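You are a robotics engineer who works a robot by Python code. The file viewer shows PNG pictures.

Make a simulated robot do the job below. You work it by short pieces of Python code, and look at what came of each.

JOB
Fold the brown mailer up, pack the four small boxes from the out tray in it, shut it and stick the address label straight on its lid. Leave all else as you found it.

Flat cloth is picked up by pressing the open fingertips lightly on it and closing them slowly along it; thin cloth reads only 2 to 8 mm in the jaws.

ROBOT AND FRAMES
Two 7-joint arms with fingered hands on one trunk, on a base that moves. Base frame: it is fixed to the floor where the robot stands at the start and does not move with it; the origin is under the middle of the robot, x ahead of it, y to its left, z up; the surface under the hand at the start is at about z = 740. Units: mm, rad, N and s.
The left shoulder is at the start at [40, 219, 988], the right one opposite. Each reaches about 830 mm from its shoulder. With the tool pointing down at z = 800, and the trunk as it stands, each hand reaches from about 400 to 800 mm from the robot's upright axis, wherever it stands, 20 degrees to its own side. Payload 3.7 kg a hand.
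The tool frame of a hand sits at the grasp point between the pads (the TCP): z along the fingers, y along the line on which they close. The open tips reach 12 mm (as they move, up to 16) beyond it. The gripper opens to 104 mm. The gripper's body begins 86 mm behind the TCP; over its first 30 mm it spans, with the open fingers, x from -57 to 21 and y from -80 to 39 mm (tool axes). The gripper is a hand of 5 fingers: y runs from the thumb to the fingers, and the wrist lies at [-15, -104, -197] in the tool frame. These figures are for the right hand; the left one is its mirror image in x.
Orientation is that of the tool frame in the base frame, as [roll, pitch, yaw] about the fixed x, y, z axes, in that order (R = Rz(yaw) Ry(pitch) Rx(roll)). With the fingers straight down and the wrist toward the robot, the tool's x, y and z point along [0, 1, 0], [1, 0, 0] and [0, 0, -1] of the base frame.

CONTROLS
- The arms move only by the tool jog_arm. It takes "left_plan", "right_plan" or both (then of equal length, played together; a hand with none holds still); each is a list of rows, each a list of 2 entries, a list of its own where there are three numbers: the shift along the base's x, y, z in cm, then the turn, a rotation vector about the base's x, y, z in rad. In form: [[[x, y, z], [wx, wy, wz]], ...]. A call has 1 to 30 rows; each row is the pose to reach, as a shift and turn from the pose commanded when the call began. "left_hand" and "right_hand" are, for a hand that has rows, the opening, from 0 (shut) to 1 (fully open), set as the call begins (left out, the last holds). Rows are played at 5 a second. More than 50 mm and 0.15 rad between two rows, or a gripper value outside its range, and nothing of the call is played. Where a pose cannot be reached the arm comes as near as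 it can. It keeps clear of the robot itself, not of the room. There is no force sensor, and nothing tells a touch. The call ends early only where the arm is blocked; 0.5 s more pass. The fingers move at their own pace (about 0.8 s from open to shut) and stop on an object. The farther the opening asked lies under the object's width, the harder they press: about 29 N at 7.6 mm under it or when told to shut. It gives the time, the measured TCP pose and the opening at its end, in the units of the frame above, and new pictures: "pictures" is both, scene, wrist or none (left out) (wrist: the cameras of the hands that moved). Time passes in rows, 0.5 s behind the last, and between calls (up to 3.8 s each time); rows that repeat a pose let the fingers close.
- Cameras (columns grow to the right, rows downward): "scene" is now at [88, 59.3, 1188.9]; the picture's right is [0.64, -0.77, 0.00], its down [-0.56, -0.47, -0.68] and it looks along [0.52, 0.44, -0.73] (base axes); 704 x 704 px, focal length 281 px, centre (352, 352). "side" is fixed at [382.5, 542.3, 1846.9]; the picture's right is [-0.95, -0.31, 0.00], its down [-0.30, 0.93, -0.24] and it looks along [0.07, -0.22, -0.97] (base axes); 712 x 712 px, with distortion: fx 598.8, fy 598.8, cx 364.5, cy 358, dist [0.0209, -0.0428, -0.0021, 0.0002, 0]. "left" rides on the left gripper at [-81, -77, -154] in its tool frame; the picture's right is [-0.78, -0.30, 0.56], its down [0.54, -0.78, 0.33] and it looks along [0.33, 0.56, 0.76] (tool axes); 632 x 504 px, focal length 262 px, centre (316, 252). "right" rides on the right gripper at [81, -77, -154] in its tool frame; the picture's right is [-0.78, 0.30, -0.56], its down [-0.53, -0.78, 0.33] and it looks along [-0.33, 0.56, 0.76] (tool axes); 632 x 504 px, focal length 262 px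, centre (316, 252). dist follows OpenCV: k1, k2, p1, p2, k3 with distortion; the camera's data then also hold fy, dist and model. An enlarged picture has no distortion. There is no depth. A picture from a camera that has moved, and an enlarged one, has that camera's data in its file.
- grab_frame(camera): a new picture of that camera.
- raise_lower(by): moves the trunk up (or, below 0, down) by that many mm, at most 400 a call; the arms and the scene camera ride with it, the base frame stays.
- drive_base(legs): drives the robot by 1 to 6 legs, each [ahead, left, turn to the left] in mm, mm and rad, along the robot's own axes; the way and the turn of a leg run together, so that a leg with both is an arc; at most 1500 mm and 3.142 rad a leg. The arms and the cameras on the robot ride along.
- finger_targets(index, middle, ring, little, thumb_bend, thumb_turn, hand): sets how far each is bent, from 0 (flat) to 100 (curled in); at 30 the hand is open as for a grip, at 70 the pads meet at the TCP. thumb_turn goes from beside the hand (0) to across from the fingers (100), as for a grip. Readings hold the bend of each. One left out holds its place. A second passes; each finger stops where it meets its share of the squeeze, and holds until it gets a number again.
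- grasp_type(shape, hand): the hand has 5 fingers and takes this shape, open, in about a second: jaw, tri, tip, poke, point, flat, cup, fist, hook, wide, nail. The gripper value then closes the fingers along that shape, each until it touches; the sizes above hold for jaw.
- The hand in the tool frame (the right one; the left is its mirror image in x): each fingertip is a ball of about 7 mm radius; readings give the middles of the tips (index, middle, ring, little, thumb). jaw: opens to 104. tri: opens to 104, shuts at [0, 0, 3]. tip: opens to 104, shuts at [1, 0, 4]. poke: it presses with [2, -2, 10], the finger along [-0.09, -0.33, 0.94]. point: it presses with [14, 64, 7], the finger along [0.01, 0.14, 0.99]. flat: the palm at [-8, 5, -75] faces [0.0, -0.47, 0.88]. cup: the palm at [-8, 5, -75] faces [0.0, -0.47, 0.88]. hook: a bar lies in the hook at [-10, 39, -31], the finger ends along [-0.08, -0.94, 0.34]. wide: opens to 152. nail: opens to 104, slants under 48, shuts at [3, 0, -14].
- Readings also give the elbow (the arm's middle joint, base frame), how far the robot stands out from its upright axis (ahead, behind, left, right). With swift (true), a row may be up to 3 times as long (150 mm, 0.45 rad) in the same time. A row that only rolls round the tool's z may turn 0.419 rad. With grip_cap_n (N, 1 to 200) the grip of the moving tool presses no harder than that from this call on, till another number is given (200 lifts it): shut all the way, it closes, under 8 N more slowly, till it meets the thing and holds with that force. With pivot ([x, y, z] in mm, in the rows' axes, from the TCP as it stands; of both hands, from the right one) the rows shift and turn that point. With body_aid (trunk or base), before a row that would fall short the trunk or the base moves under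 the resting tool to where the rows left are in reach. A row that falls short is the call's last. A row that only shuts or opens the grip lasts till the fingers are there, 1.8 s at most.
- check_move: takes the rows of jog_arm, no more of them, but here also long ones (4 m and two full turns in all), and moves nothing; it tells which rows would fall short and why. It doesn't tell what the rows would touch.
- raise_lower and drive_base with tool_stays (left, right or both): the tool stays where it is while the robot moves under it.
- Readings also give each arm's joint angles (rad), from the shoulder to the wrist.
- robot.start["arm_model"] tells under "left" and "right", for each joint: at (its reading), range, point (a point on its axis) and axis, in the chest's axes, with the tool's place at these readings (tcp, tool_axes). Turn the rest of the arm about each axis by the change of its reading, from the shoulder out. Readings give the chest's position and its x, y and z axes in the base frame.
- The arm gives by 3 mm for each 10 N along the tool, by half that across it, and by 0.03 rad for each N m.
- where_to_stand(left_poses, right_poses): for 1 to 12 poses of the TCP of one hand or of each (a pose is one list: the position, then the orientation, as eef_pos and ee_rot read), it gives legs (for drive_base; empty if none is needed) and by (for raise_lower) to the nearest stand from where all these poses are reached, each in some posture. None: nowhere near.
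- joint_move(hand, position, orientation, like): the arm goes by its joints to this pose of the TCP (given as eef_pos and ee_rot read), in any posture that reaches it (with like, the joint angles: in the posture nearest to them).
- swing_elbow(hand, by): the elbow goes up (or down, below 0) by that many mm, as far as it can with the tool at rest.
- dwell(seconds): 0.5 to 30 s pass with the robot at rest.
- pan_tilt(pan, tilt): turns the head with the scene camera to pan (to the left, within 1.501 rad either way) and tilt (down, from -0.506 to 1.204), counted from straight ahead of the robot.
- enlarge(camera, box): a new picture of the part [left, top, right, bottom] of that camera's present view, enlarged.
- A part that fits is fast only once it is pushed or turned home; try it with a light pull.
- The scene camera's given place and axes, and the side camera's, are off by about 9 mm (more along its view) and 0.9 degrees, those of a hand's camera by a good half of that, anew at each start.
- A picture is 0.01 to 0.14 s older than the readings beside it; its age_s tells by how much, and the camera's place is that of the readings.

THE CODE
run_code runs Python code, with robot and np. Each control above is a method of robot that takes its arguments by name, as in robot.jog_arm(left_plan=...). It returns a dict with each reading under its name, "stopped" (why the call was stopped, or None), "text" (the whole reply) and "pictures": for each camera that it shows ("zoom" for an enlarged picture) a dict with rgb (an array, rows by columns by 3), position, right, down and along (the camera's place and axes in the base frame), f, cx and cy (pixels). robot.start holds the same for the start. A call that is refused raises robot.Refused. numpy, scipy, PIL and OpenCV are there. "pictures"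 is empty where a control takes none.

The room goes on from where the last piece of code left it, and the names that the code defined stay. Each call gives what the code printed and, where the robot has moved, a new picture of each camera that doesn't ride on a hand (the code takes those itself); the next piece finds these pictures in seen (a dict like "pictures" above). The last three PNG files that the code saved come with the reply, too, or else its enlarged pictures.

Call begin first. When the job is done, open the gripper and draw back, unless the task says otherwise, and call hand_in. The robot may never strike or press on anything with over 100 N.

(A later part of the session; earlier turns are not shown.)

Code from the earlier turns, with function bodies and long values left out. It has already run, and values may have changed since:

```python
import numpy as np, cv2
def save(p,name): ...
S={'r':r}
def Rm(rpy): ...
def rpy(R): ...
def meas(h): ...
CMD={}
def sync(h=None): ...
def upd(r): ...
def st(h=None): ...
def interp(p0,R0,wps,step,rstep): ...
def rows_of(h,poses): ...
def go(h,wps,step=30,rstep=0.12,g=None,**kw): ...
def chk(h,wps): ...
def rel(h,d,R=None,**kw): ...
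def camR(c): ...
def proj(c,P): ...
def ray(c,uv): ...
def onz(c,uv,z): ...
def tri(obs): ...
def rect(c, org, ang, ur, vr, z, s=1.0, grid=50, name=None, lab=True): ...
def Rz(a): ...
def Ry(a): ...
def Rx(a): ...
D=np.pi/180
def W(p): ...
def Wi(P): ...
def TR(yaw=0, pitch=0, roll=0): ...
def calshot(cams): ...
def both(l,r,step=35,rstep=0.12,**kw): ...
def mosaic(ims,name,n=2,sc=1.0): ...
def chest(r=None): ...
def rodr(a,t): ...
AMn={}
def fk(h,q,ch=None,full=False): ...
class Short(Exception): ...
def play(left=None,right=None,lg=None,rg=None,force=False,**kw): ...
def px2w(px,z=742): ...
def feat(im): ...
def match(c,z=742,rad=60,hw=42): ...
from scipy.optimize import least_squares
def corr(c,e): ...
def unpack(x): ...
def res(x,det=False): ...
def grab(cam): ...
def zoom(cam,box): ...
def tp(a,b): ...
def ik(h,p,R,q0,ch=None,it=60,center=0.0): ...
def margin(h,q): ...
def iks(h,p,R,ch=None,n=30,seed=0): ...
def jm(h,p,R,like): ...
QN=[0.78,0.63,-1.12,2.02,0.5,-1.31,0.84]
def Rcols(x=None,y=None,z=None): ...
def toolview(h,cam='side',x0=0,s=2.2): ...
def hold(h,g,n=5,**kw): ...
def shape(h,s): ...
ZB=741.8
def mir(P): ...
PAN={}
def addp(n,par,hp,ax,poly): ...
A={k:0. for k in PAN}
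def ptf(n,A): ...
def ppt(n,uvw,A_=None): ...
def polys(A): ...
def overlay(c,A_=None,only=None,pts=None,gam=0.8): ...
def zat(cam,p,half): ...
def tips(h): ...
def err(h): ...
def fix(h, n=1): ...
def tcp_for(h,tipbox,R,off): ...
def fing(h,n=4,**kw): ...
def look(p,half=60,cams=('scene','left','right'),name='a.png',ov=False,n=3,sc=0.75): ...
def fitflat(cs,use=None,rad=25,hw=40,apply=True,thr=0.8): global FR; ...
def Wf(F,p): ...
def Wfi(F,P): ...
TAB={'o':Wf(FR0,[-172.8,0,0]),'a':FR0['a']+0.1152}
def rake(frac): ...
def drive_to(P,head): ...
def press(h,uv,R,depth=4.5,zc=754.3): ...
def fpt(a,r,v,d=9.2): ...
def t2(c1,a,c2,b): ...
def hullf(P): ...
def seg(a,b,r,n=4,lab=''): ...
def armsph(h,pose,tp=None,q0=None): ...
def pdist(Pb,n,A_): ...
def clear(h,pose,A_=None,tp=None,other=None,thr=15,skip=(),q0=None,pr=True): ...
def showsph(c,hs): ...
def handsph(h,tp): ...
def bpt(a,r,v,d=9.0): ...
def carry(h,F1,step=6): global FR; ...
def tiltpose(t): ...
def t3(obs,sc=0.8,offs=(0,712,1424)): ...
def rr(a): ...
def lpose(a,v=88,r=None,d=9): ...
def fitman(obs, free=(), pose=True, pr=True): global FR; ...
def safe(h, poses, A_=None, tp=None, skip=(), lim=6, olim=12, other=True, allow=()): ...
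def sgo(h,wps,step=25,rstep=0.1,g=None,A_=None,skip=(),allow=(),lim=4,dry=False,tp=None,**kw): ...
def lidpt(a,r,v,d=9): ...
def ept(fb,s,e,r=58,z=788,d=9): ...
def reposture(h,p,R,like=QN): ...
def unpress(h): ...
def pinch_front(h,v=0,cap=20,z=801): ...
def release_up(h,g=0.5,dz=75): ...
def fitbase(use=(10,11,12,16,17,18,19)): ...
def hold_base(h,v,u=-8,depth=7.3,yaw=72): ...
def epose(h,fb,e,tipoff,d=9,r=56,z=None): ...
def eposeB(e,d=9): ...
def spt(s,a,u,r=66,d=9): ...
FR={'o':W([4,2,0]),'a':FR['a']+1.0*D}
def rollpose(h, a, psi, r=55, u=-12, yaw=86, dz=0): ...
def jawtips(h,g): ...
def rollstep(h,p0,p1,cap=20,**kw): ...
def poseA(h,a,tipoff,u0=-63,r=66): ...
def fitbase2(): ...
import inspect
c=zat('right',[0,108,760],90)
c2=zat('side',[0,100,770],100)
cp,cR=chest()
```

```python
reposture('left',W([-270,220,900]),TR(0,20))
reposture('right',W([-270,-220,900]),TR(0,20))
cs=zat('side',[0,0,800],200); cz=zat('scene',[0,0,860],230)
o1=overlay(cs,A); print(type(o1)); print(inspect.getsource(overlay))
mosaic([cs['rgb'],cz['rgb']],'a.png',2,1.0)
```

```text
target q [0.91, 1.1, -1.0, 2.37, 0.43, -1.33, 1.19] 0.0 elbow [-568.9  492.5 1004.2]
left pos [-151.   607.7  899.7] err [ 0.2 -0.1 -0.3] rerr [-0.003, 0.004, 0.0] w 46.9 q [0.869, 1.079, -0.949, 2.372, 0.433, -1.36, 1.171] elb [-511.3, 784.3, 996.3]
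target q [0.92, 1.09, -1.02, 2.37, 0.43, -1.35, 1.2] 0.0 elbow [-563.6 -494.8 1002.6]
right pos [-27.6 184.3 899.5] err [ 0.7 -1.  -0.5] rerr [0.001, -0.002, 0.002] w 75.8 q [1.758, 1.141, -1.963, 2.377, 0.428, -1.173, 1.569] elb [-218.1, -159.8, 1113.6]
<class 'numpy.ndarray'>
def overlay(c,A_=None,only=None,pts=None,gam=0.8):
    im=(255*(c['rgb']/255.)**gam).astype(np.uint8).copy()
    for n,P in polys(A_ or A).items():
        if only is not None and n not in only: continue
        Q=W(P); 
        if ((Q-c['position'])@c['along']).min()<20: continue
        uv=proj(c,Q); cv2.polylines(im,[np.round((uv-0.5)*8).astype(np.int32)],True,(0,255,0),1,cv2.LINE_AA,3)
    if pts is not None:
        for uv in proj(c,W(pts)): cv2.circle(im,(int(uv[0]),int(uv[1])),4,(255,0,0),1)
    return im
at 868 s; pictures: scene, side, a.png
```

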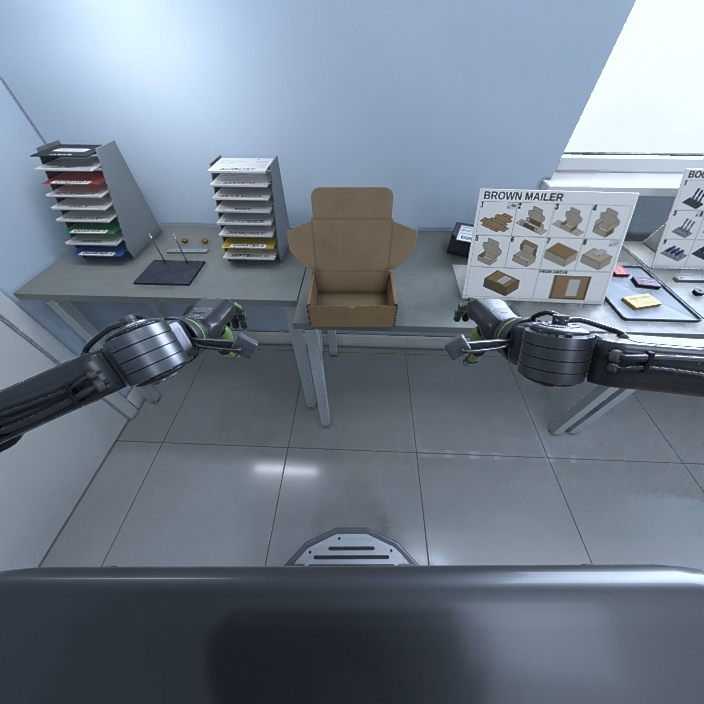

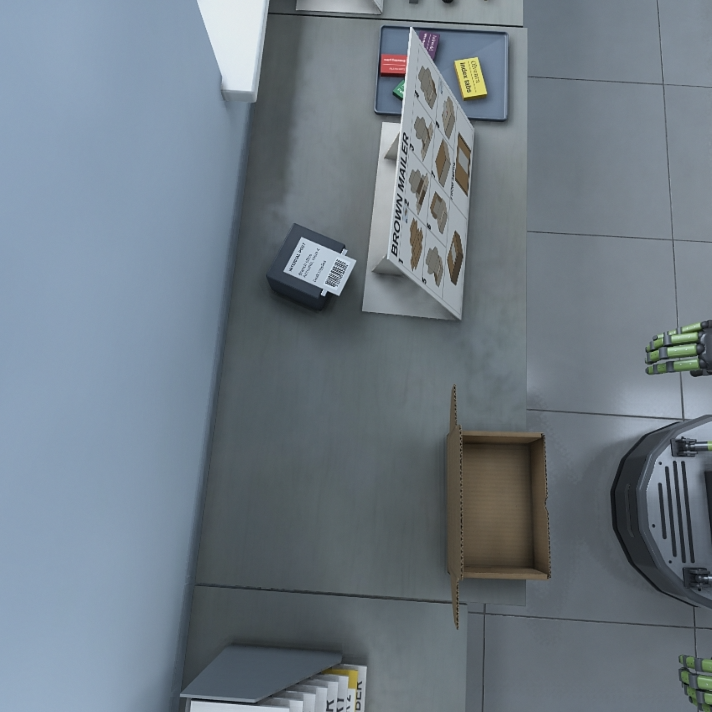

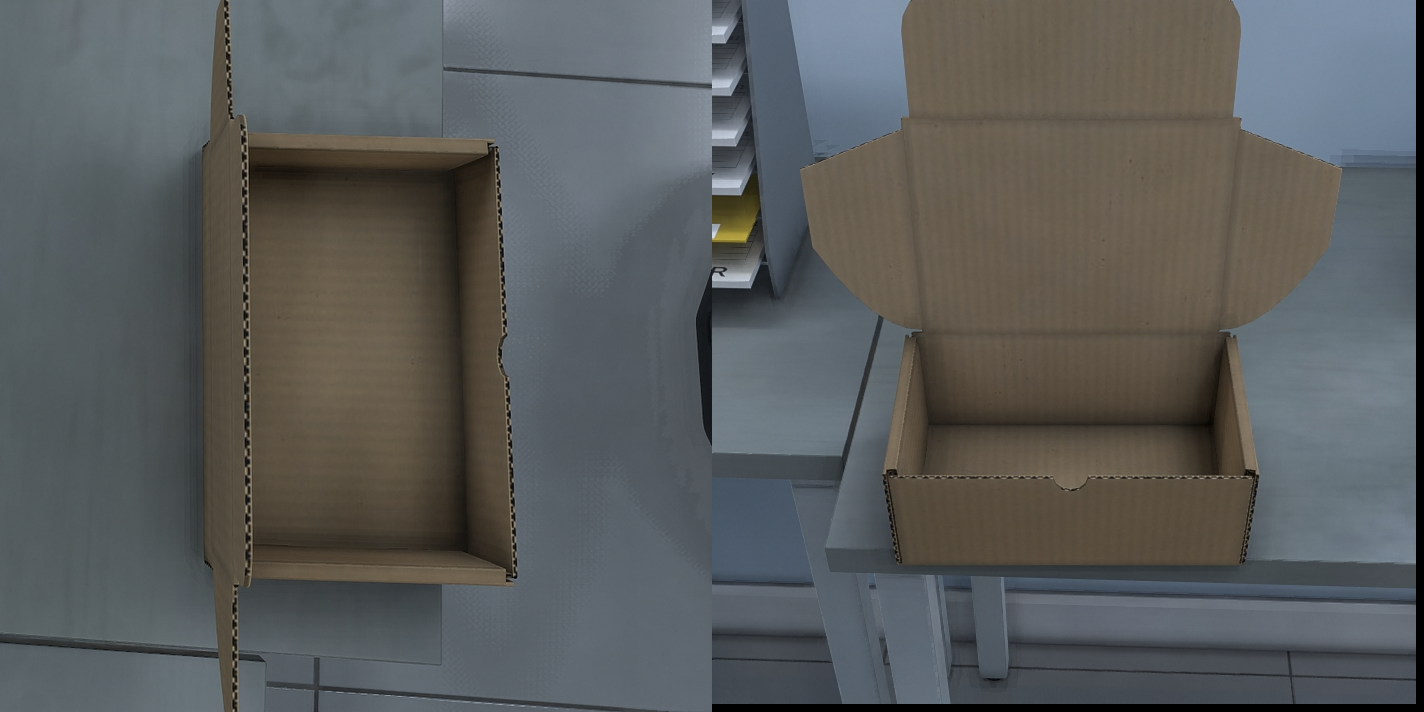

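```python
mosaic([overlay(cs,A),overlay(cz,A)],'a.png',2,1.0)
for n,v in PAN.items(): print(n,v)
print(ZB)
```

```text
base {'par': None, 'hp': array([0., 0., 0.]), 'ax': array([1., 0., 0.]), 'poly': array([[ -76.7, -117.8,    0. ],
       [  76.7, -117.8,    0. ],
       [  76.7,  117.8,    0. ],
       [ -76.7,  117.8,    0. ]])}
f {'par': 'base', 'hp': array([-76.7,   0. ,   0. ]), 'ax': array([0., 1., 0.]), 'poly': array([[ -76.7, -114.7,    0. ],
       [ -76.7,  114.7,    0. ],
       [-155. ,  114.7,    0. ],
       [-155. ,   10.5,    0. ],
       [-146. ,    6. ,    0. ],
       [-146. ,   -6. ,    0. ],
       [-155. ,  -10.5,    0. ],
       [-155. , -114.7,    0. ]])}
b {'par': 'base', 'hp': array([76.7,  0. ,  0. ]), 'ax': array([ 0., -1.,  0.]), 'poly': array([[  76.7, -114.7,    0. ],
       [  76.7,  114.7,    0. ],
       [ 155.2,  114.7,    0. ],
       [ 155.2, -114.7,    0. ]])}
lid {'par': 'b', 'hp': array([155.2,   0. ,   0. ]), 'ax': array([ 0., -1.,  0.]), 'poly': array([[ 155.2, -107. ,    0. ],
       [ 155.2,  107. ,    0. ],
       [ 304. ,  107. ,    0. ],
       [ 304. , -107. ,    0. ]])}
t {'par': 'lid', 'hp': array([304.,   0.,   0.]), 'ax': array([ 0., -1.,  0.]), 'poly': array([[ 304. , -101.7,    0. ],
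       [ 304. ,  101.7,    0. ],
       [ 358. ,  101.7,    0. ],
       [ 371. ,   96. ,    0. ],
       [ 376.5,   83. ,    0. ],
       [ 376.5,  -83. ,    0. ],
       [ 371. ,  -96. ,    0. ],
       [ 358. , -101.7,    0. ]])}
efl {'par': 'f', 'hp': array([  0. , 114.7,   0. ]), 'ax': array([1., 0., 0.]), 'poly': array([[ -80. ,  114.7,    0. ],
       [ -80. ,  186.5,    0. ],
       [-137.5,  186.5,    0. ],
       [-149.5,  161. ,    0. ],
       [-153. ,  114.7,    0. ]])}
ebl {'par': 'b', 'hp': array([  0. , 114.7,   0. ]), 'ax': array([1., 0., 0.]), 'poly': array([[ 80. , 114.7,   0. ],
       [ 80. , 186.5,   0. ],
       [137.5, 186.5,   0. ],
       [149.5, 161. ,   0. ],
       [153. , 114.7,   0. ]])}
wl {'par': 'lid', 'hp': array([  0., 107.,   0.]), 'ax': array([1., 0., 0.]), 'poly': array([[157.5, 107. ,   0. ],
       [159. , 117. ,   0. ],
       [164. , 128. ,   0. ],
       [175. , 141. ,   0. ],
       [192. , 156. ,   0. ],
       [220.5, 176.5,   0. ],
       [274. , 176.5,   0. ],
       [297. , 107. ,   0. ]])}
sl {'par': 'base', 'hp': array([  0. , 117.8,   0. ]), 'ax': array([1., 0., 0.]), 'poly': array([[-77.5, 117.8,   0. ],
       [ 77.5, 117.8,   0. ],
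       [ 77.5, 197. ,   0. ],
       [-77.5, 197. ,   0. ]])}
rl {'par': 'sl', 'hp': array([  0., 197.,   0.]), 'ax': array([1., 0., 0.]), 'poly': array([[-74., 197.,   0.],
       [ 74., 197.,   0.],
       [ 74., 203.,   0.],
       [-74., 203.,   0.]])}
il {'par': 'rl', 'hp': array([  0., 203.,   0.]), 'ax': array([1., 0., 0.]), 'poly': array([[-74. , 203. ,   0. ],
       [ 74. , 203. ,   0. ],
       [ 71.3, 280.5,   0. ],
       [ 55. , 280.5,   0. ],
       [ 53. , 283. ,   0. ],
       [ 27. , 283. ,   0. ],
       [ 25. , 280.5,   0. ],
       [-25. , 280.5,   0. ],
       [-27. , 283. ,   0. ],
       [-53. , 283. ,   0. ],
       [-55. , 280.5,   0. ],
       [-71.3, 280.5,   0. ]])}
efr {'par': 'f', 'hp': array([   0. , -114.7,    0. ]), 'ax': array([-1.,  0.,  0.]), 'poly': array([[ -80. , -114.7,    0. ],
       [ -80. , -186.5,    0. ],
       [-137.5, -186.5,    0. ],
       [-149.5, -161. ,    0. ],
       [-153. , -114.7,    0. ]])}
ebr {'par': 'b', 'hp': array([   0. , -114.7,    0. ]), 'ax': array([-1.,  0.,  0.]), 'poly': array([[  80. , -114.7,    0. ],
       [  80. , -186.5,    0. ],
       [ 137.5, -186.5,    0. ],
       [ 149.5, -161. ,    0. ],
       [ 153. , -114.7,    0. ]])}
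wr {'par': 'lid', 'hp': array([   0., -107.,    0.]), 'ax': array([-1.,  0.,  0.]), 'poly': array([[ 157.5, -107. ,    0. ],
       [ 159. , -117. ,    0. ],
       [ 164. , -128. ,    0. ],
       [ 175. , -141. ,    0. ],
       [ 192. , -156. ,    0. ],
       [ 220.5, -176.5,    0. ],
       [ 274. , -176.5,    0. ],
       [ 297. , -107. ,    0. ]])}
sr {'par': 'base', 'hp': array([   0. , -117.8,    0. ]), 'ax': array([-1.,  0.,  0.]), 'poly': array([[ -77.5, -117.8,    0. ],
       [  77.5, -117.8,    0. ],
       [  77.5, -197. ,    0. ],
       [ -77.5, -197. ,    0. ]])}
rr {'par': 'sr', 'hp': array([   0., -197.,    0.]), 'ax': array([-1.,  0.,  0.]), 'poly': array([[ -74., -197.,    0.],
       [  74., -197.,    0.],
       [  74., -203.,    0.],
       [ -74., -203.,    0.]])}
ir {'par': 'rr', 'hp': array([   0., -203.,    0.]), 'ax': array([-1.,  0.,  0.]), 'poly': array([[ -74. , -203. ,    0. ],
       [  74. , -203. ,    0. ],
       [  71.3, -280.5,    0. ],
       [  55. , -280.5,    0. ],
       [  53. , -283. ,    0. ],
       [  27. , -283. ,    0. ],
       [  25. , -280.5,    0. ],
       [ -25. , -280.5,    0. ],
       [ -27. , -283. ,    0. ],
       [ -53. , -283. ,    0. ],
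       [ -55. , -280.5,    0. ],
       [ -71.3, -280.5,    0. ]])}
741.8
at 868 s; pictures: a.png
```

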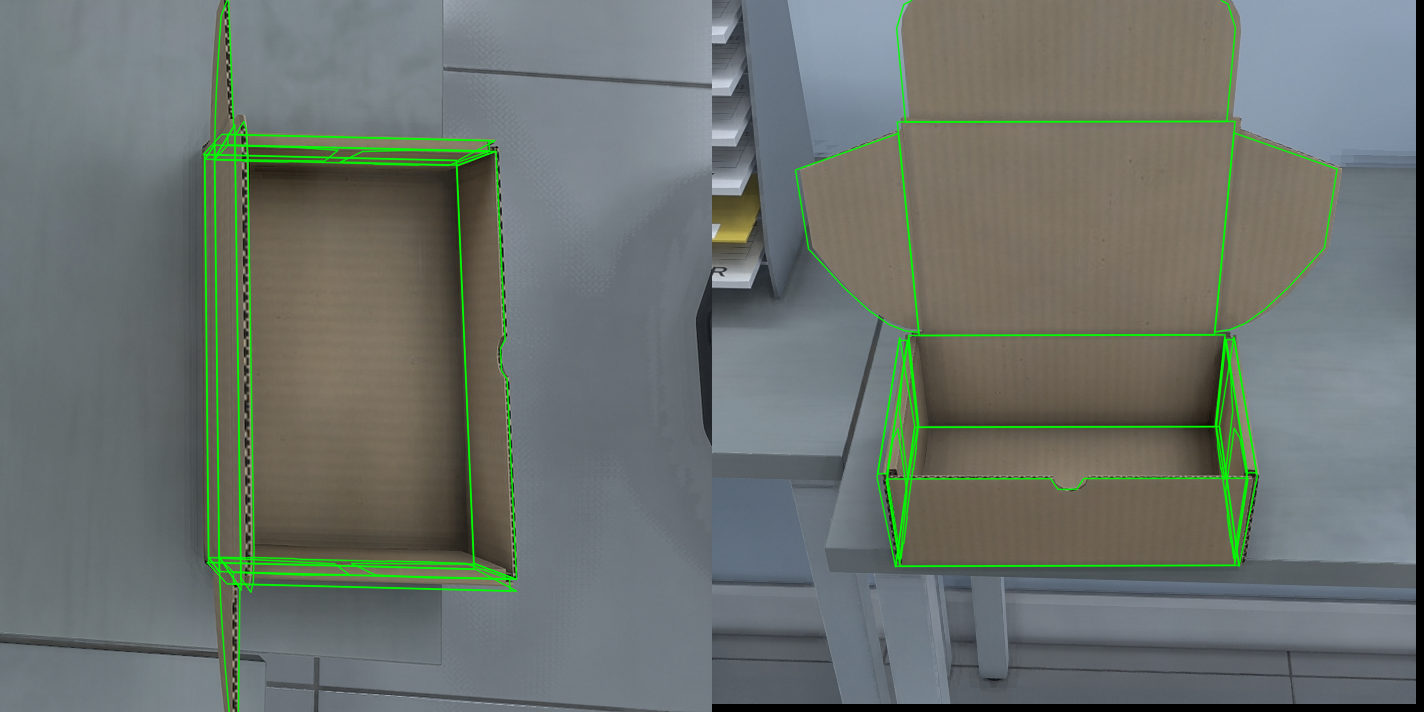

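```python
A.update(sl=90,rl=90,il=90,sr=90,rr=90,ir=90)
FR={'o':W([0,-2,0])*np.array([1,1,0])+np.array([0,0,FR['o'][2]]),'a':FR['a']}
print(FR,Wfi(TAB,FR['o']))
drive_to(W([-560,0,0]),TAB['a'])
print(Wi(CMD['left'][0]),Wi(CMD['right'][0]))
sgo('right',[(W([-90,-60,890]),TR(0,5))])
pinch_front('right',v=8)
c=zat('side',[0,0,800],200); save(c['rgb'],'a.png')
```

```text
{'o': array([170.1, 470.1,   0. ]), 'a': np.float64(0.2831991554003511)} [62.1 28.8  0. ]
robot at [-558.3   -0.2 1092.1] -2.598446530024269
[-79.4 196.2 901.3] [-101.1 -242.3  900.4]
pinch 0.4 [[-69.0, 11.0, 798.0], [-70.0, -2.0, 798.0], [-72.0, -19.0, 802.0], [-82.0, 9.0, 801.0]]
at 880 s; pictures: scene, side, a.png
```

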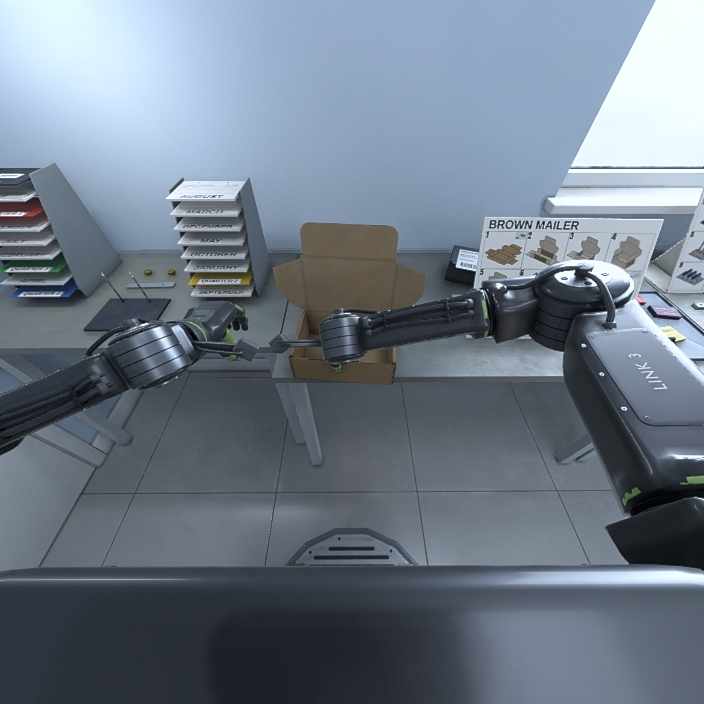

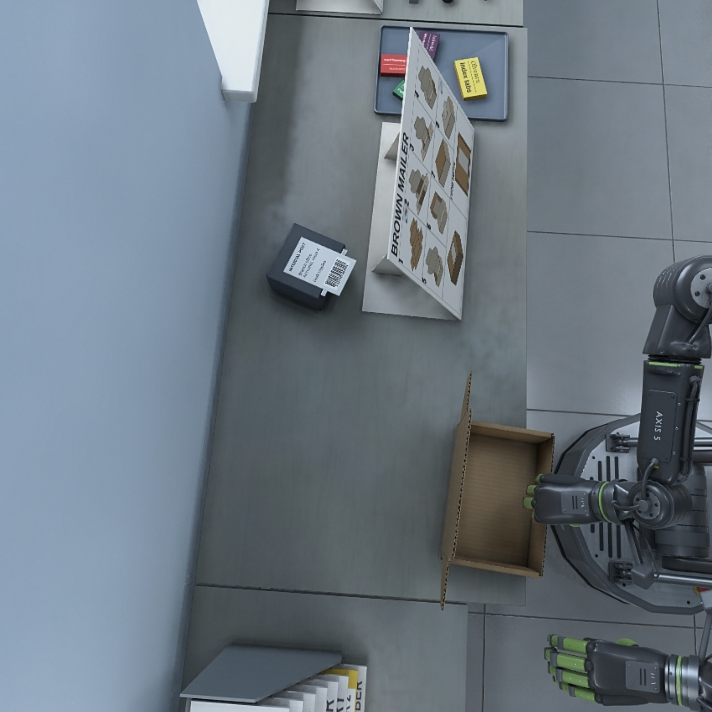

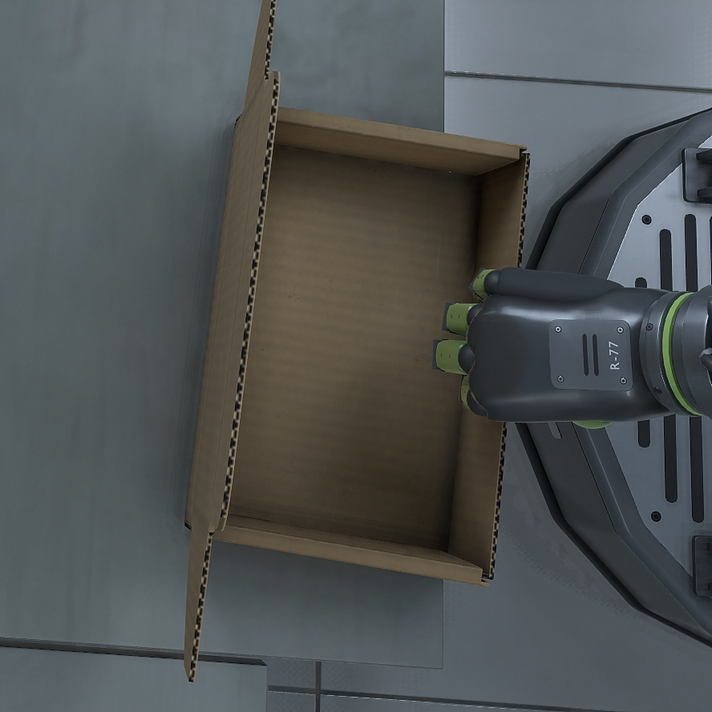

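```python
from scipy import ndimage as ndi
def brown(c):
    im=cv2.GaussianBlur(c['rgb'],(0,0),0.8).astype(float); r,g,b=im[...,0],im[...,1],im[...,2]
    m=((r-b)/(r+b+8)>0.075)&(r>g*1.03)
    m=cv2.morphologyEx(m.astype(np.uint8),cv2.MORPH_CLOSE,np.ones((7,7),np.uint8))
    m=cv2.morphologyEx(m,cv2.MORPH_OPEN,np.ones((3,3),np.uint8))
    return m.astype(bool)
def sil_pts(c,F,A_,step=8):
    H,Wd=c['rgb'].shape[:2]; M=np.zeros((H,Wd),np.uint8); L=[]
    for n,v in PAN.items():
        P=v['poly']
        for w in (-1.6,1.6):
            Q=Wf(F,ppt(n,P+[0,0,w],A_))
            if ((Q-c['position'])@c['along']).min()<20: continue
            cv2.fillPoly(M,[np.round((proj(c,Q)-0.5)*8).astype(np.int32)],1,8,3)
            pts=np.concatenate([np.linspace(a,b,max(2,int(np.linalg.norm(b-a)/step)),endpoint=False) for a,b in zip(P,np.roll(P,-1,0))])+[0,0,w]
            L.append((n,pts))
    M=cv2.morphologyEx(M,cv2.MORPH_CLOSE,np.ones((7,7),np.uint8))
    d=ndi.distance_transform_edt(M); out=[]
    for n,pts in L:
        uv=proj(c,Wf(F,ppt(n,pts,A_))); ok=(uv[:,0]>3)&(uv[:,0]<Wd-4)&(uv[:,1]>3)&(uv[:,1]<H-4)
        iu=np.clip(uv.astype(int),0,[Wd-1,H-1]); ok&=d[iu[:,1],iu[:,0]]<=1.5
        if ok.any(): out.append((n,pts[ok]))
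    return out
def fitsil(cs_,free=(),pose=True,it=4,pr=True):
    global FR
    SD=[]
    for c in cs_:
        m=brown(c); SD.append(ndi.gaussian_filter(np.where(m,-ndi.distance_transform_edt(m)+0.5,ndi.distance_transform_edt(~m)-0.5),0.7))
    F00=FR
    for k in range(it):
        F0=FR; A0=dict(A); Ps=[sil_pts(c,F0,A0) for c in cs_]
        def un(x):
            F={'o':Wf(F0,[x[0],x[1],0]),'a':F0['a']+x[2]*D} if pose else F0
            A_=dict(A0)
            for i,n in enumerate(free): A_[n]=A0[n]+x[3+i]
            return F,A_
        def f(x):
            F,A_=un(x); R=[]
            for c,sd,L in zip(cs_,SD,Ps):
                P=np.concatenate([Wf(F,ppt(n,pts,A_)) for n,pts in L]); uv=proj(c,P)-0.5
                R.append(ndi.map_coordinates(sd,[uv[:,1],uv[:,0]],order=1,mode='nearest')*((P-c['position'])@c['along'])/c['f'])
            return np.r_[np.concatenate(R),x*0.05]
        s=least_squares(f,np.zeros(3+len(free)),loss='cauchy',f_scale=[6,3,1.5,1.0,1.0,1.0][k],diff_step=None,x_scale=1.0,jac='3-point'); FR,A_=un(s.x); A.update({n:float(v) for n,v in A_.items()})
    r=np.abs(f(s.x))
    if pr: print('moved',Wfi(F00,FR['o'])[:2].round(1),round((FR['a']-F00['a'])/D,1),{n:round(A[n],1) for n in free},'med res %.1f inl %.2f'%(np.median(r),(r<1.5).mean()),'TAB',Wfi(TAB,FR['o'])[:2].round(1),round((FR['a']-TAB['a'])/D,1))
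c=zat('side',[0,0,800],230)
FR={'o':W([0,-10,0]),'a':FR['a']-7*D}
fitsil([c])
mosaic([overlay(c,A),np.dstack([brown(c)*255]*3).astype(np.uint8)],'a.png',2,1.0)
```

```text
moved [-1.6 -0.8] -0.8 {} med res 0.4 inl 0.81 TAB [60.9 18.2] -5.4
at 880 s; pictures: a.png
```

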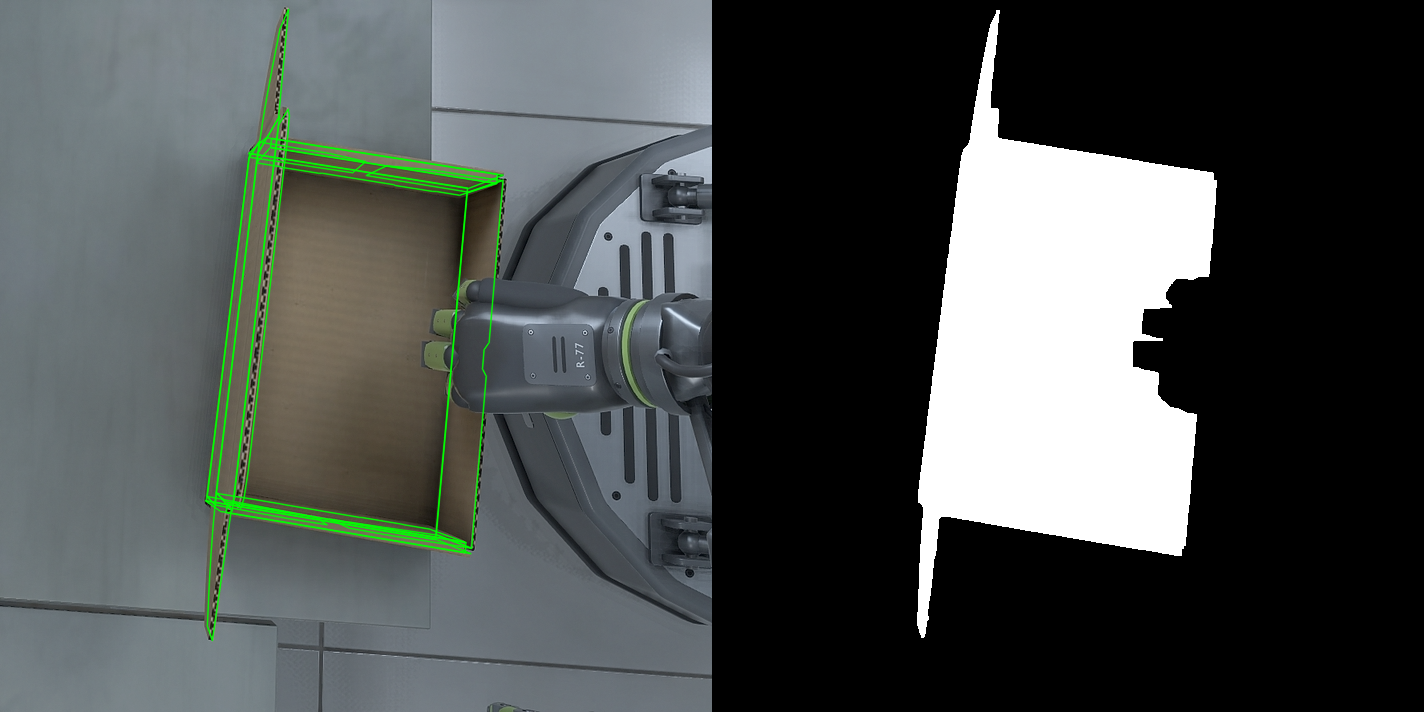

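```python
carry('right',{'o':Wf(TAB,[105,15,0])*np.array([1,1,0]),'a':TAB['a']+1*D})
c=zat('side',[0,0,800],230); fitsil([c])
release_up('right',0.5,85)
c=zat('side',[0,0,800],230); c2=zat('scene',[30,0,880],230); fitsil([c],free=('b','lid'))
mosaic([overlay(c,A),overlay(c2,A)],'a.png',2,1.0); st()
```

```text
moved [-1.3 11.4] 6.5 {} med res 0.3 inl 0.87 TAB [103.5  26.3] 7.5
moved [-0.3 -5.6] -3.3 {'b': 86.8, 'lid': -1.5} med res 0.4 inl 0.89 TAB [103.9  20.8] 4.1
left pos [ 37.8 637.5 899.9] err [-1.2  1.2 -1.4] rerr [-0.001, -0.0, -0.001] w 46.9 q [0.859, 1.08, -0.958, 2.372, 0.414, -1.351, 1.178] elb [-317.8, 828.3, 999.9]
right pos [141.4 456.5 887.6] err [0.5 0.4 1.6] rerr [0.003, -0.007, -0.001] w 50.8 q [1.698, 0.297, -1.763, 1.691, 1.025, -1.223, 1.389] elb [42.2, 112.7, 1133.3]
at 886 s; pictures: scene, side, a.png
```

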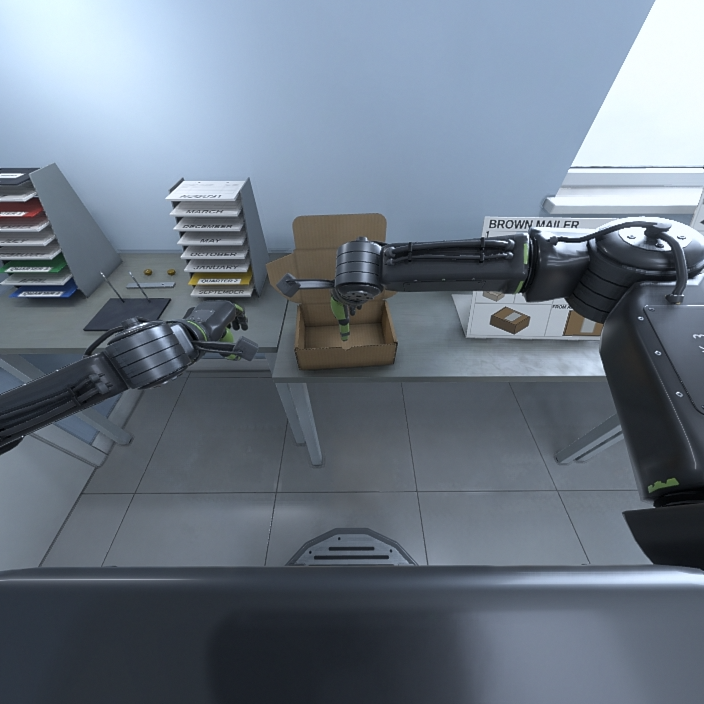

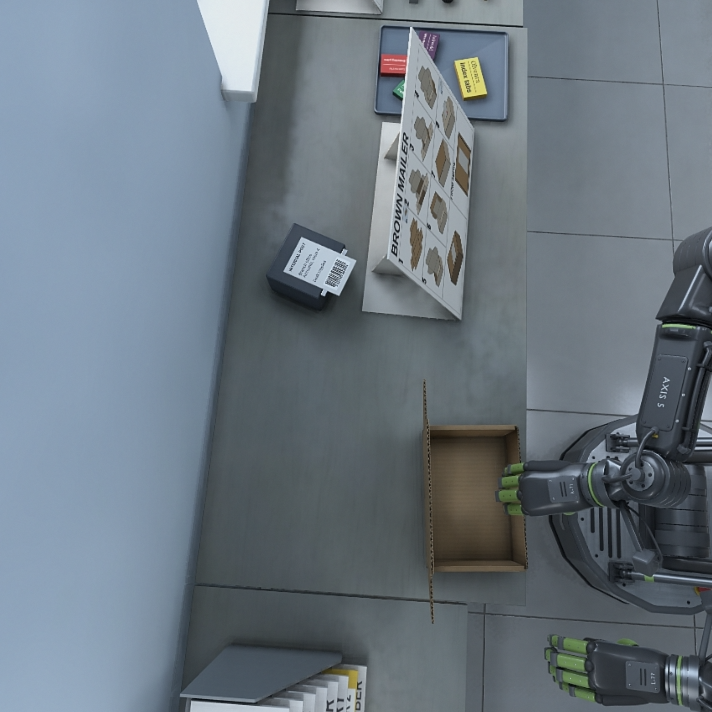

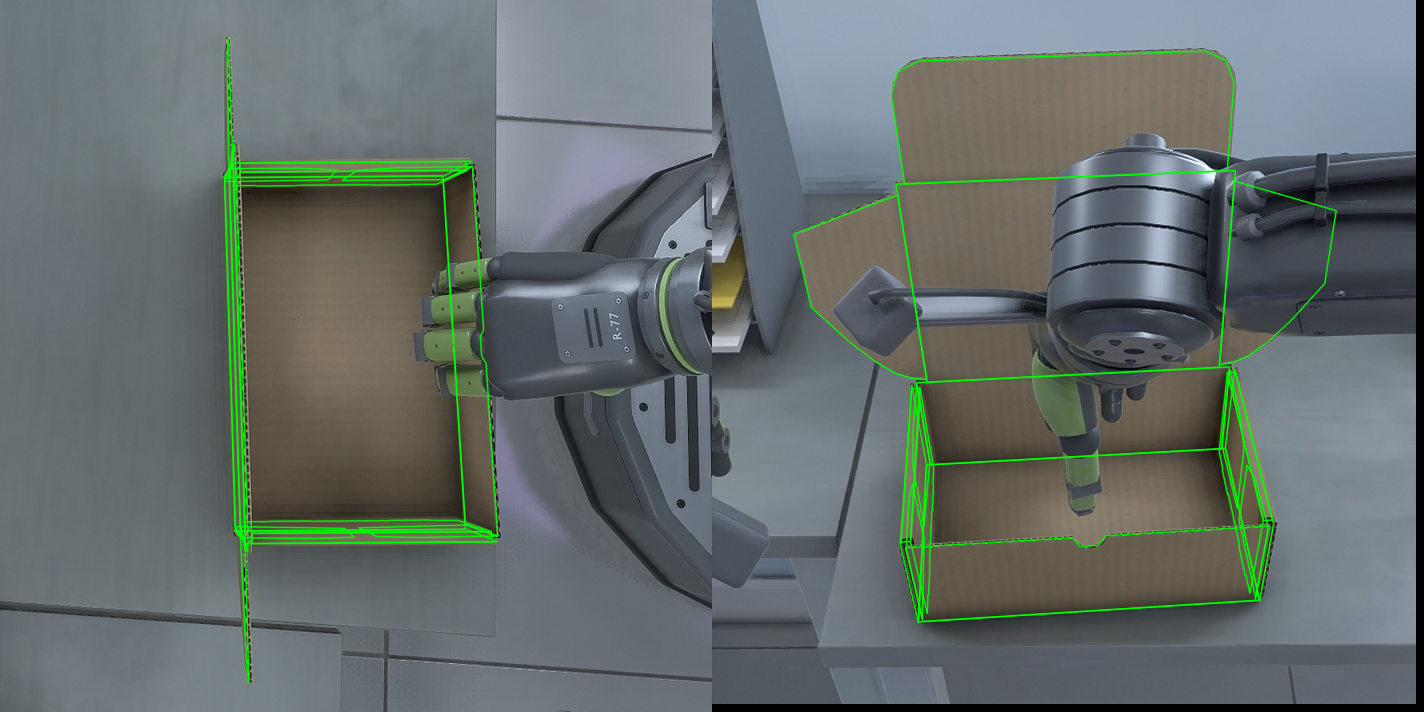

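```python
print(AMn['left']['rng'].round(2).tolist())
def tuckpose(h,th,ph,r=56,v=35,lid=None):
    Ak=dict(A,t=th)
    if lid is not None: Ak['lid']=lid
    p=ppt('t',[304+r,v,0],Ak); return tcp_for(h,p,TR(0,ph),[0,0,3.5]),Ak
cp,cR=chest(); print(Wi(cp))
for du,dz in [(-480,1100),(-520,1150),(-500,1200)]:
    ch=(W([du,0,dz]),Rz(FR['a'])); q=QN; out=[]
    for th,ph in [(0,20),(30,35),(60,52),(90,68),(120,80)]:
        (p,R),Ak=tuckpose('left',th,ph); q,e,pts=ik('left',p,R,q,ch,center=0.3); out.append((round(e,1),round(margin('left',q),2)))
    q,e,pts=ik('right',W([-10,-44,750]),TR(72,0),QN,ch,center=0.3)
    print(du,dz,out,'hold',round(e,1),round(margin('right',q),2),q.round(2))
```

```text
[[-1.15, 2.97], [-0.4, 2.57], [-2.57, 2.57], [0.03, 2.51], [-2.86, 2.86], [-2.01, 2.01], [-3.0, 3.0]]
[-597.3   30.  1096.9]
-480 1100 [(np.float64(0.0), 0.55), (np.float64(0.0), 0.42), (np.float64(0.0), 0.34), (np.float64(0.0), 0.41), (np.float64(0.0), 0.61)] hold 0.0 0.87 [ 0.9  0.6 -1.2  1.6  1.3 -1.  -0.4]
-520 1150 [(np.float64(0.0), 0.6), (np.float64(0.0), 0.52), (np.float64(0.0), 0.52), (np.float64(0.0), 0.63), (np.float64(0.0), 0.7)] hold 0.0 0.85 [ 0.9  0.5 -1.2  1.4  1.3 -0.9 -0.6]
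-500 1200 [(np.float64(0.0), 0.56), (np.float64(0.0), 0.53), (np.float64(0.0), 0.53), (np.float64(0.0), 0.68), (np.float64(0.0), 0.7)] hold 0.0 0.85 [ 0.8  0.4 -1.2  1.3  1.3 -0.9 -0.6]
at 886 s; pictures: none, as the robot has not moved
```

```python
sgo('right',[(W([-110,-120,890]),TR(30,5))])
r=upd(robot.raise_lower(by=50)); sync()
drive_to(W([-520,0,0]),FR['a'])
hold('right',0.75,n=3)
hold_base('right',-44,u=-10)
shape('left','tri')
print(np.round(S['r']['left_fingertips']).tolist(), S['r']['left_grip_width'])
hold('left',0.4,n=4)
print(np.round(S['r']['left_fingertips']).tolist(), S['r']['left_grip_width'])
st()
TP=[tuckpose('left',th,np.interp(th,[0,30,60,90,120],[20,35,52,68,80])) for th in range(0,121,15)]
print(safe('left',[t[0] for t in TP],[t[1] for t in TP],skip=('t',)))
```

```text
robot at [-519.5    0.2 1146.5] -0.05334024551802772
hold [1.7 2.1 7.3] [751.  751.9 753.9 769.  751.2]
[[-8.0, 58.0, 4.0], [10.0, 59.0, 3.0], [25.0, -8.0, -55.0], [36.0, -8.0, -62.0], [-1.0, -59.0, 2.0]] 103.2
[[-9.0, 28.0, 4.0], [10.0, 27.0, 4.0], [25.0, -7.0, -55.0], [36.0, -8.0, -62.0], [0.0, -30.0, 2.0]] 40.8
left pos [ 94.9 663.  949.9] err [-1.6 -1.5  0.4] rerr [0.001, -0.002, 0.0] w 40.8 q [0.855, 1.079, -0.963, 2.367, 0.408, -1.346, 1.18] elb [-276.9, 834.0, 1051.2]
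right pos [216.2 428.4 754.2] err [-0.4  1.1  7.2] rerr [0.008, -0.006, -0.003] w 76.3 q [1.295, 0.497, -1.798, 1.368, 1.749, -0.567, -0.564] elb [125.3, 72.1, 1063.8]
(['other'], 'other-cam/cam 10@8')
at 901 s; pictures: scene, side
```

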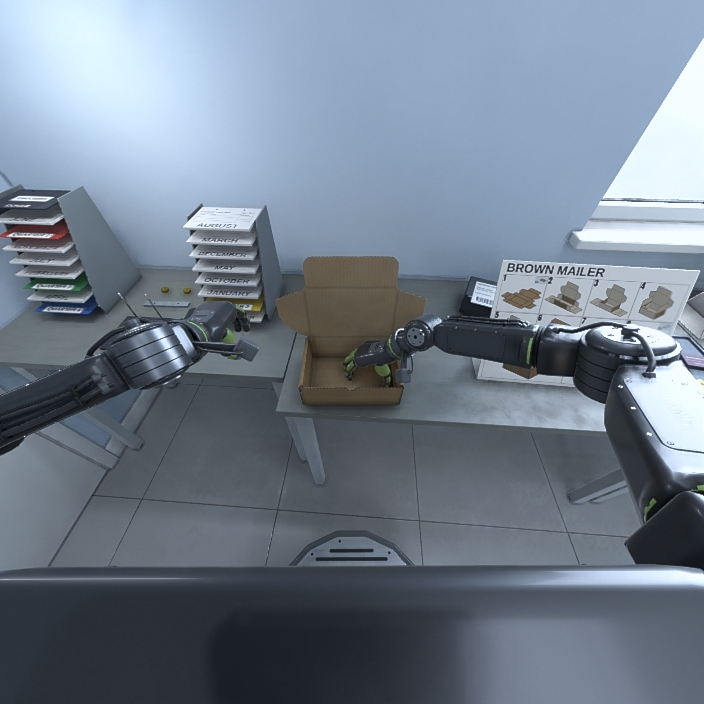

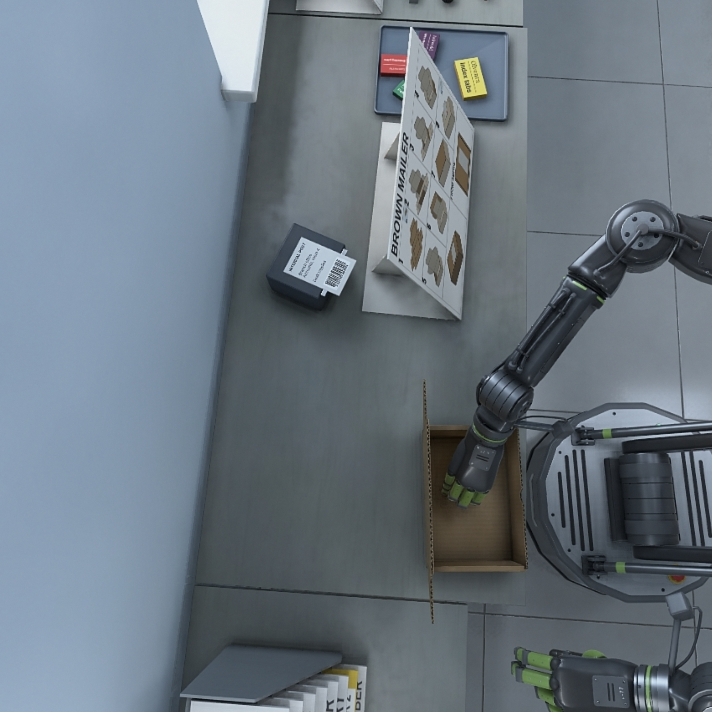

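```python
c=zat('side',[0,0,800],230); fitsil([c],free=('lid',))
PH=lambda th: np.interp(th,[0,30,60,90,120,130],[20,35,52,68,80,83])
TP=[tuckpose('left',th,PH(th),v=55,r=54) for th in range(0,121,15)]
print(safe('left',[t[0] for t in TP],[t[1] for t in TP],skip=('t',)))
(p1,R1),_=tuckpose('left',0,20,r=112,v=55); (p2,R2),_=tuckpose('left',0,20,r=54,v=55)
sgo('left',[(W([-30,120,1075]),R1),(p1,R1)]); fix('left')
sgo('left',[(p2,R2)],step=15); fix('left')
hold('left',0.0,n=7,grip_cap_n=16); print(S['r']['left_grip_width'],err('left'),tips('left').round(0).tolist())
c=grab('left'); c2=grab('scene')
mosaic([overlay(c,A,only=('t','lid')),overlay(c2,A,only=('t','lid'))],'a.png',2,1.0); st()
```

```text
moved [0.1 0.1] 0.0 {'lid': -1.5} med res 0.3 inl 0.92 TAB [104.   20.9] 4.1
([], '')
0.0 [ 0.7 -0.8  0.7] [[104.0, 45.0, 1024.0], [105.0, 69.0, 1024.0], [71.0, 79.0, 1086.0], [68.0, 91.0, 1090.0], [92.0, 55.0, 1021.0]]
left pos [ 288.5  554.  1026.3] err [ 0.9 -0.6  0.7] rerr [0.001, 0.003, -0.004] w 0.0 q [1.264, 0.36, -1.066, 1.672, 0.41, -1.494, 1.021] elb [-68.0, 714.0, 1065.5]
right pos [218.  429.6 754.8] err [1.4 2.3 7.8] rerr [0.003, -0.004, -0.001] w 76.8 q [1.299, 0.496, -1.801, 1.37, 1.744, -0.569, -0.557] elb [124.7, 72.6, 1067.5]
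at 911 s; pictures: scene, side, a.png
```

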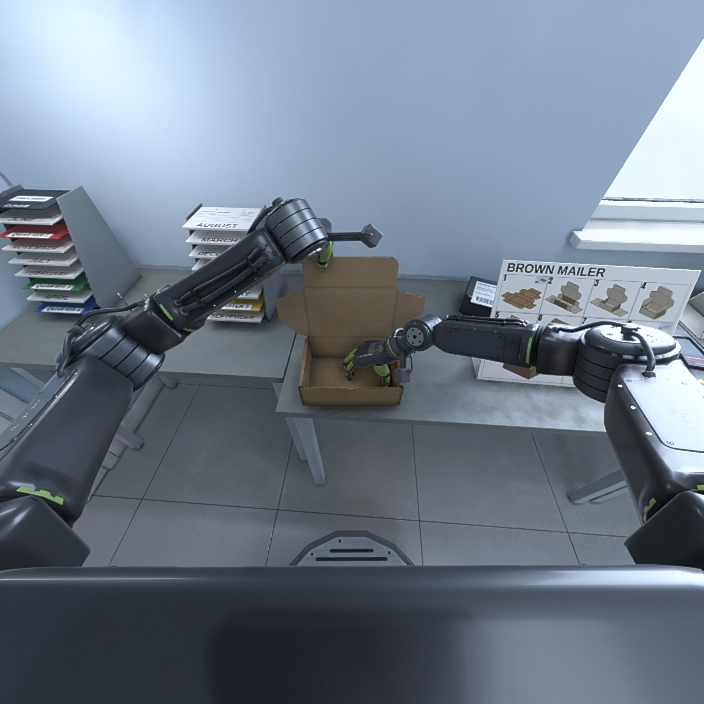

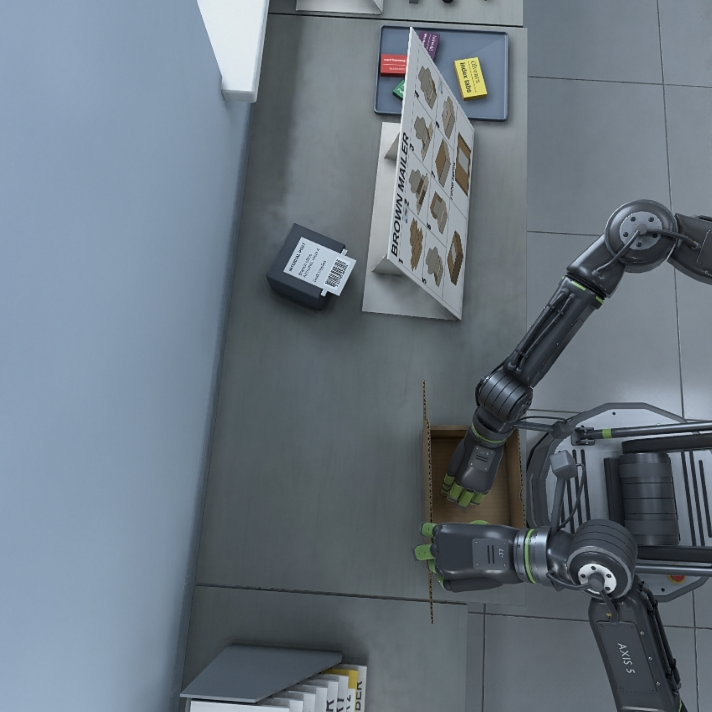

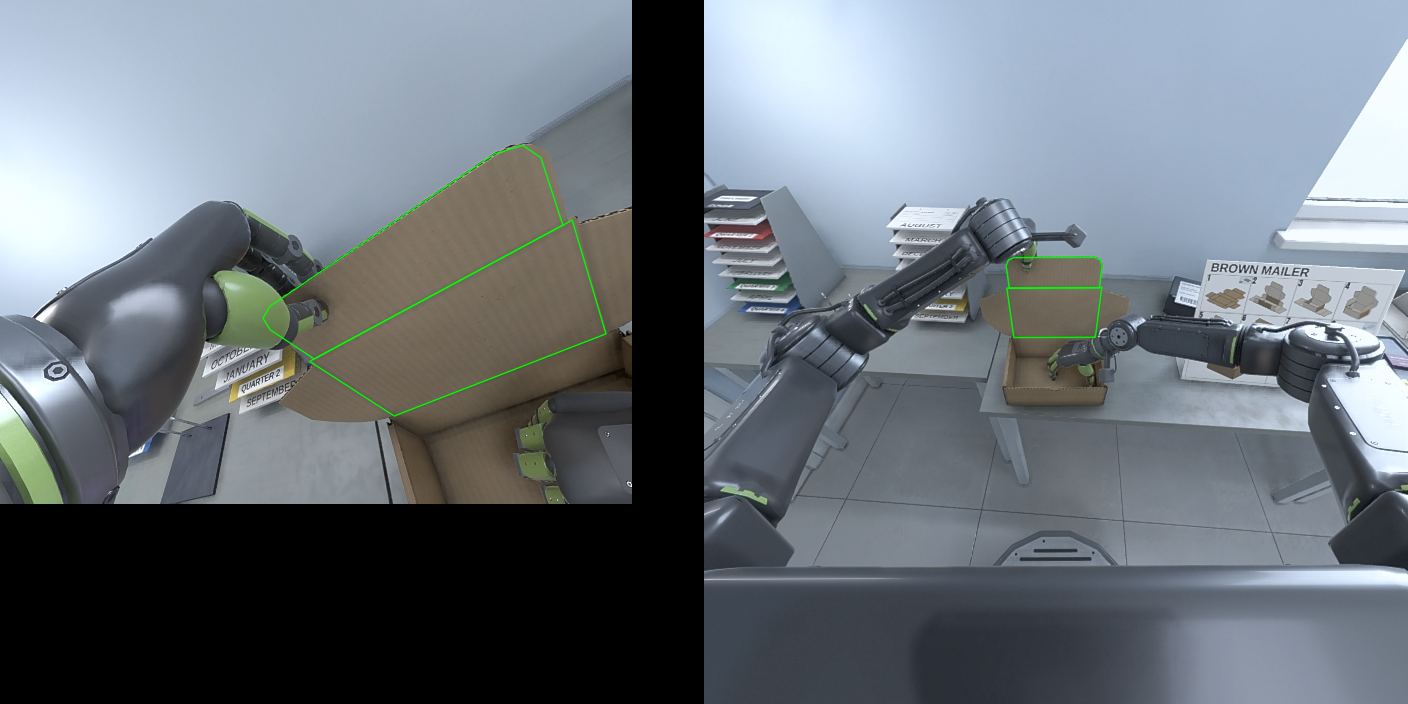

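```python
def tuckgo(t0,t1,h='left',v=55,r=54):
    L=[tuckpose(h,t,PH(t),v=v,r=r)[0] for t in np.linspace(t0,t1,int(abs(t1-t0)/5)+1)[1:]]
    play(**{h:L}); print(t1,S['r'][h+'_grip_width'],err(h),tips(h)[[0,1,4]].round(0).tolist())
tuckgo(0,45)
A['t']=45
c=grab('left'); c2=zat('side',[40,0,900],200)
mosaic([overlay(c,A,only=('t','lid','wr')),overlay(c2,A,only=('t','lid','wr','wl'))],'a.png',2,1.0)
```

```text
45 0.0 [-0.6 -0.3  9.6] [[64.0, 46.0, 1025.0], [64.0, 65.0, 1023.0], [53.0, 55.0, 1017.0]]
at 913 s; pictures: scene, side, a.png
```

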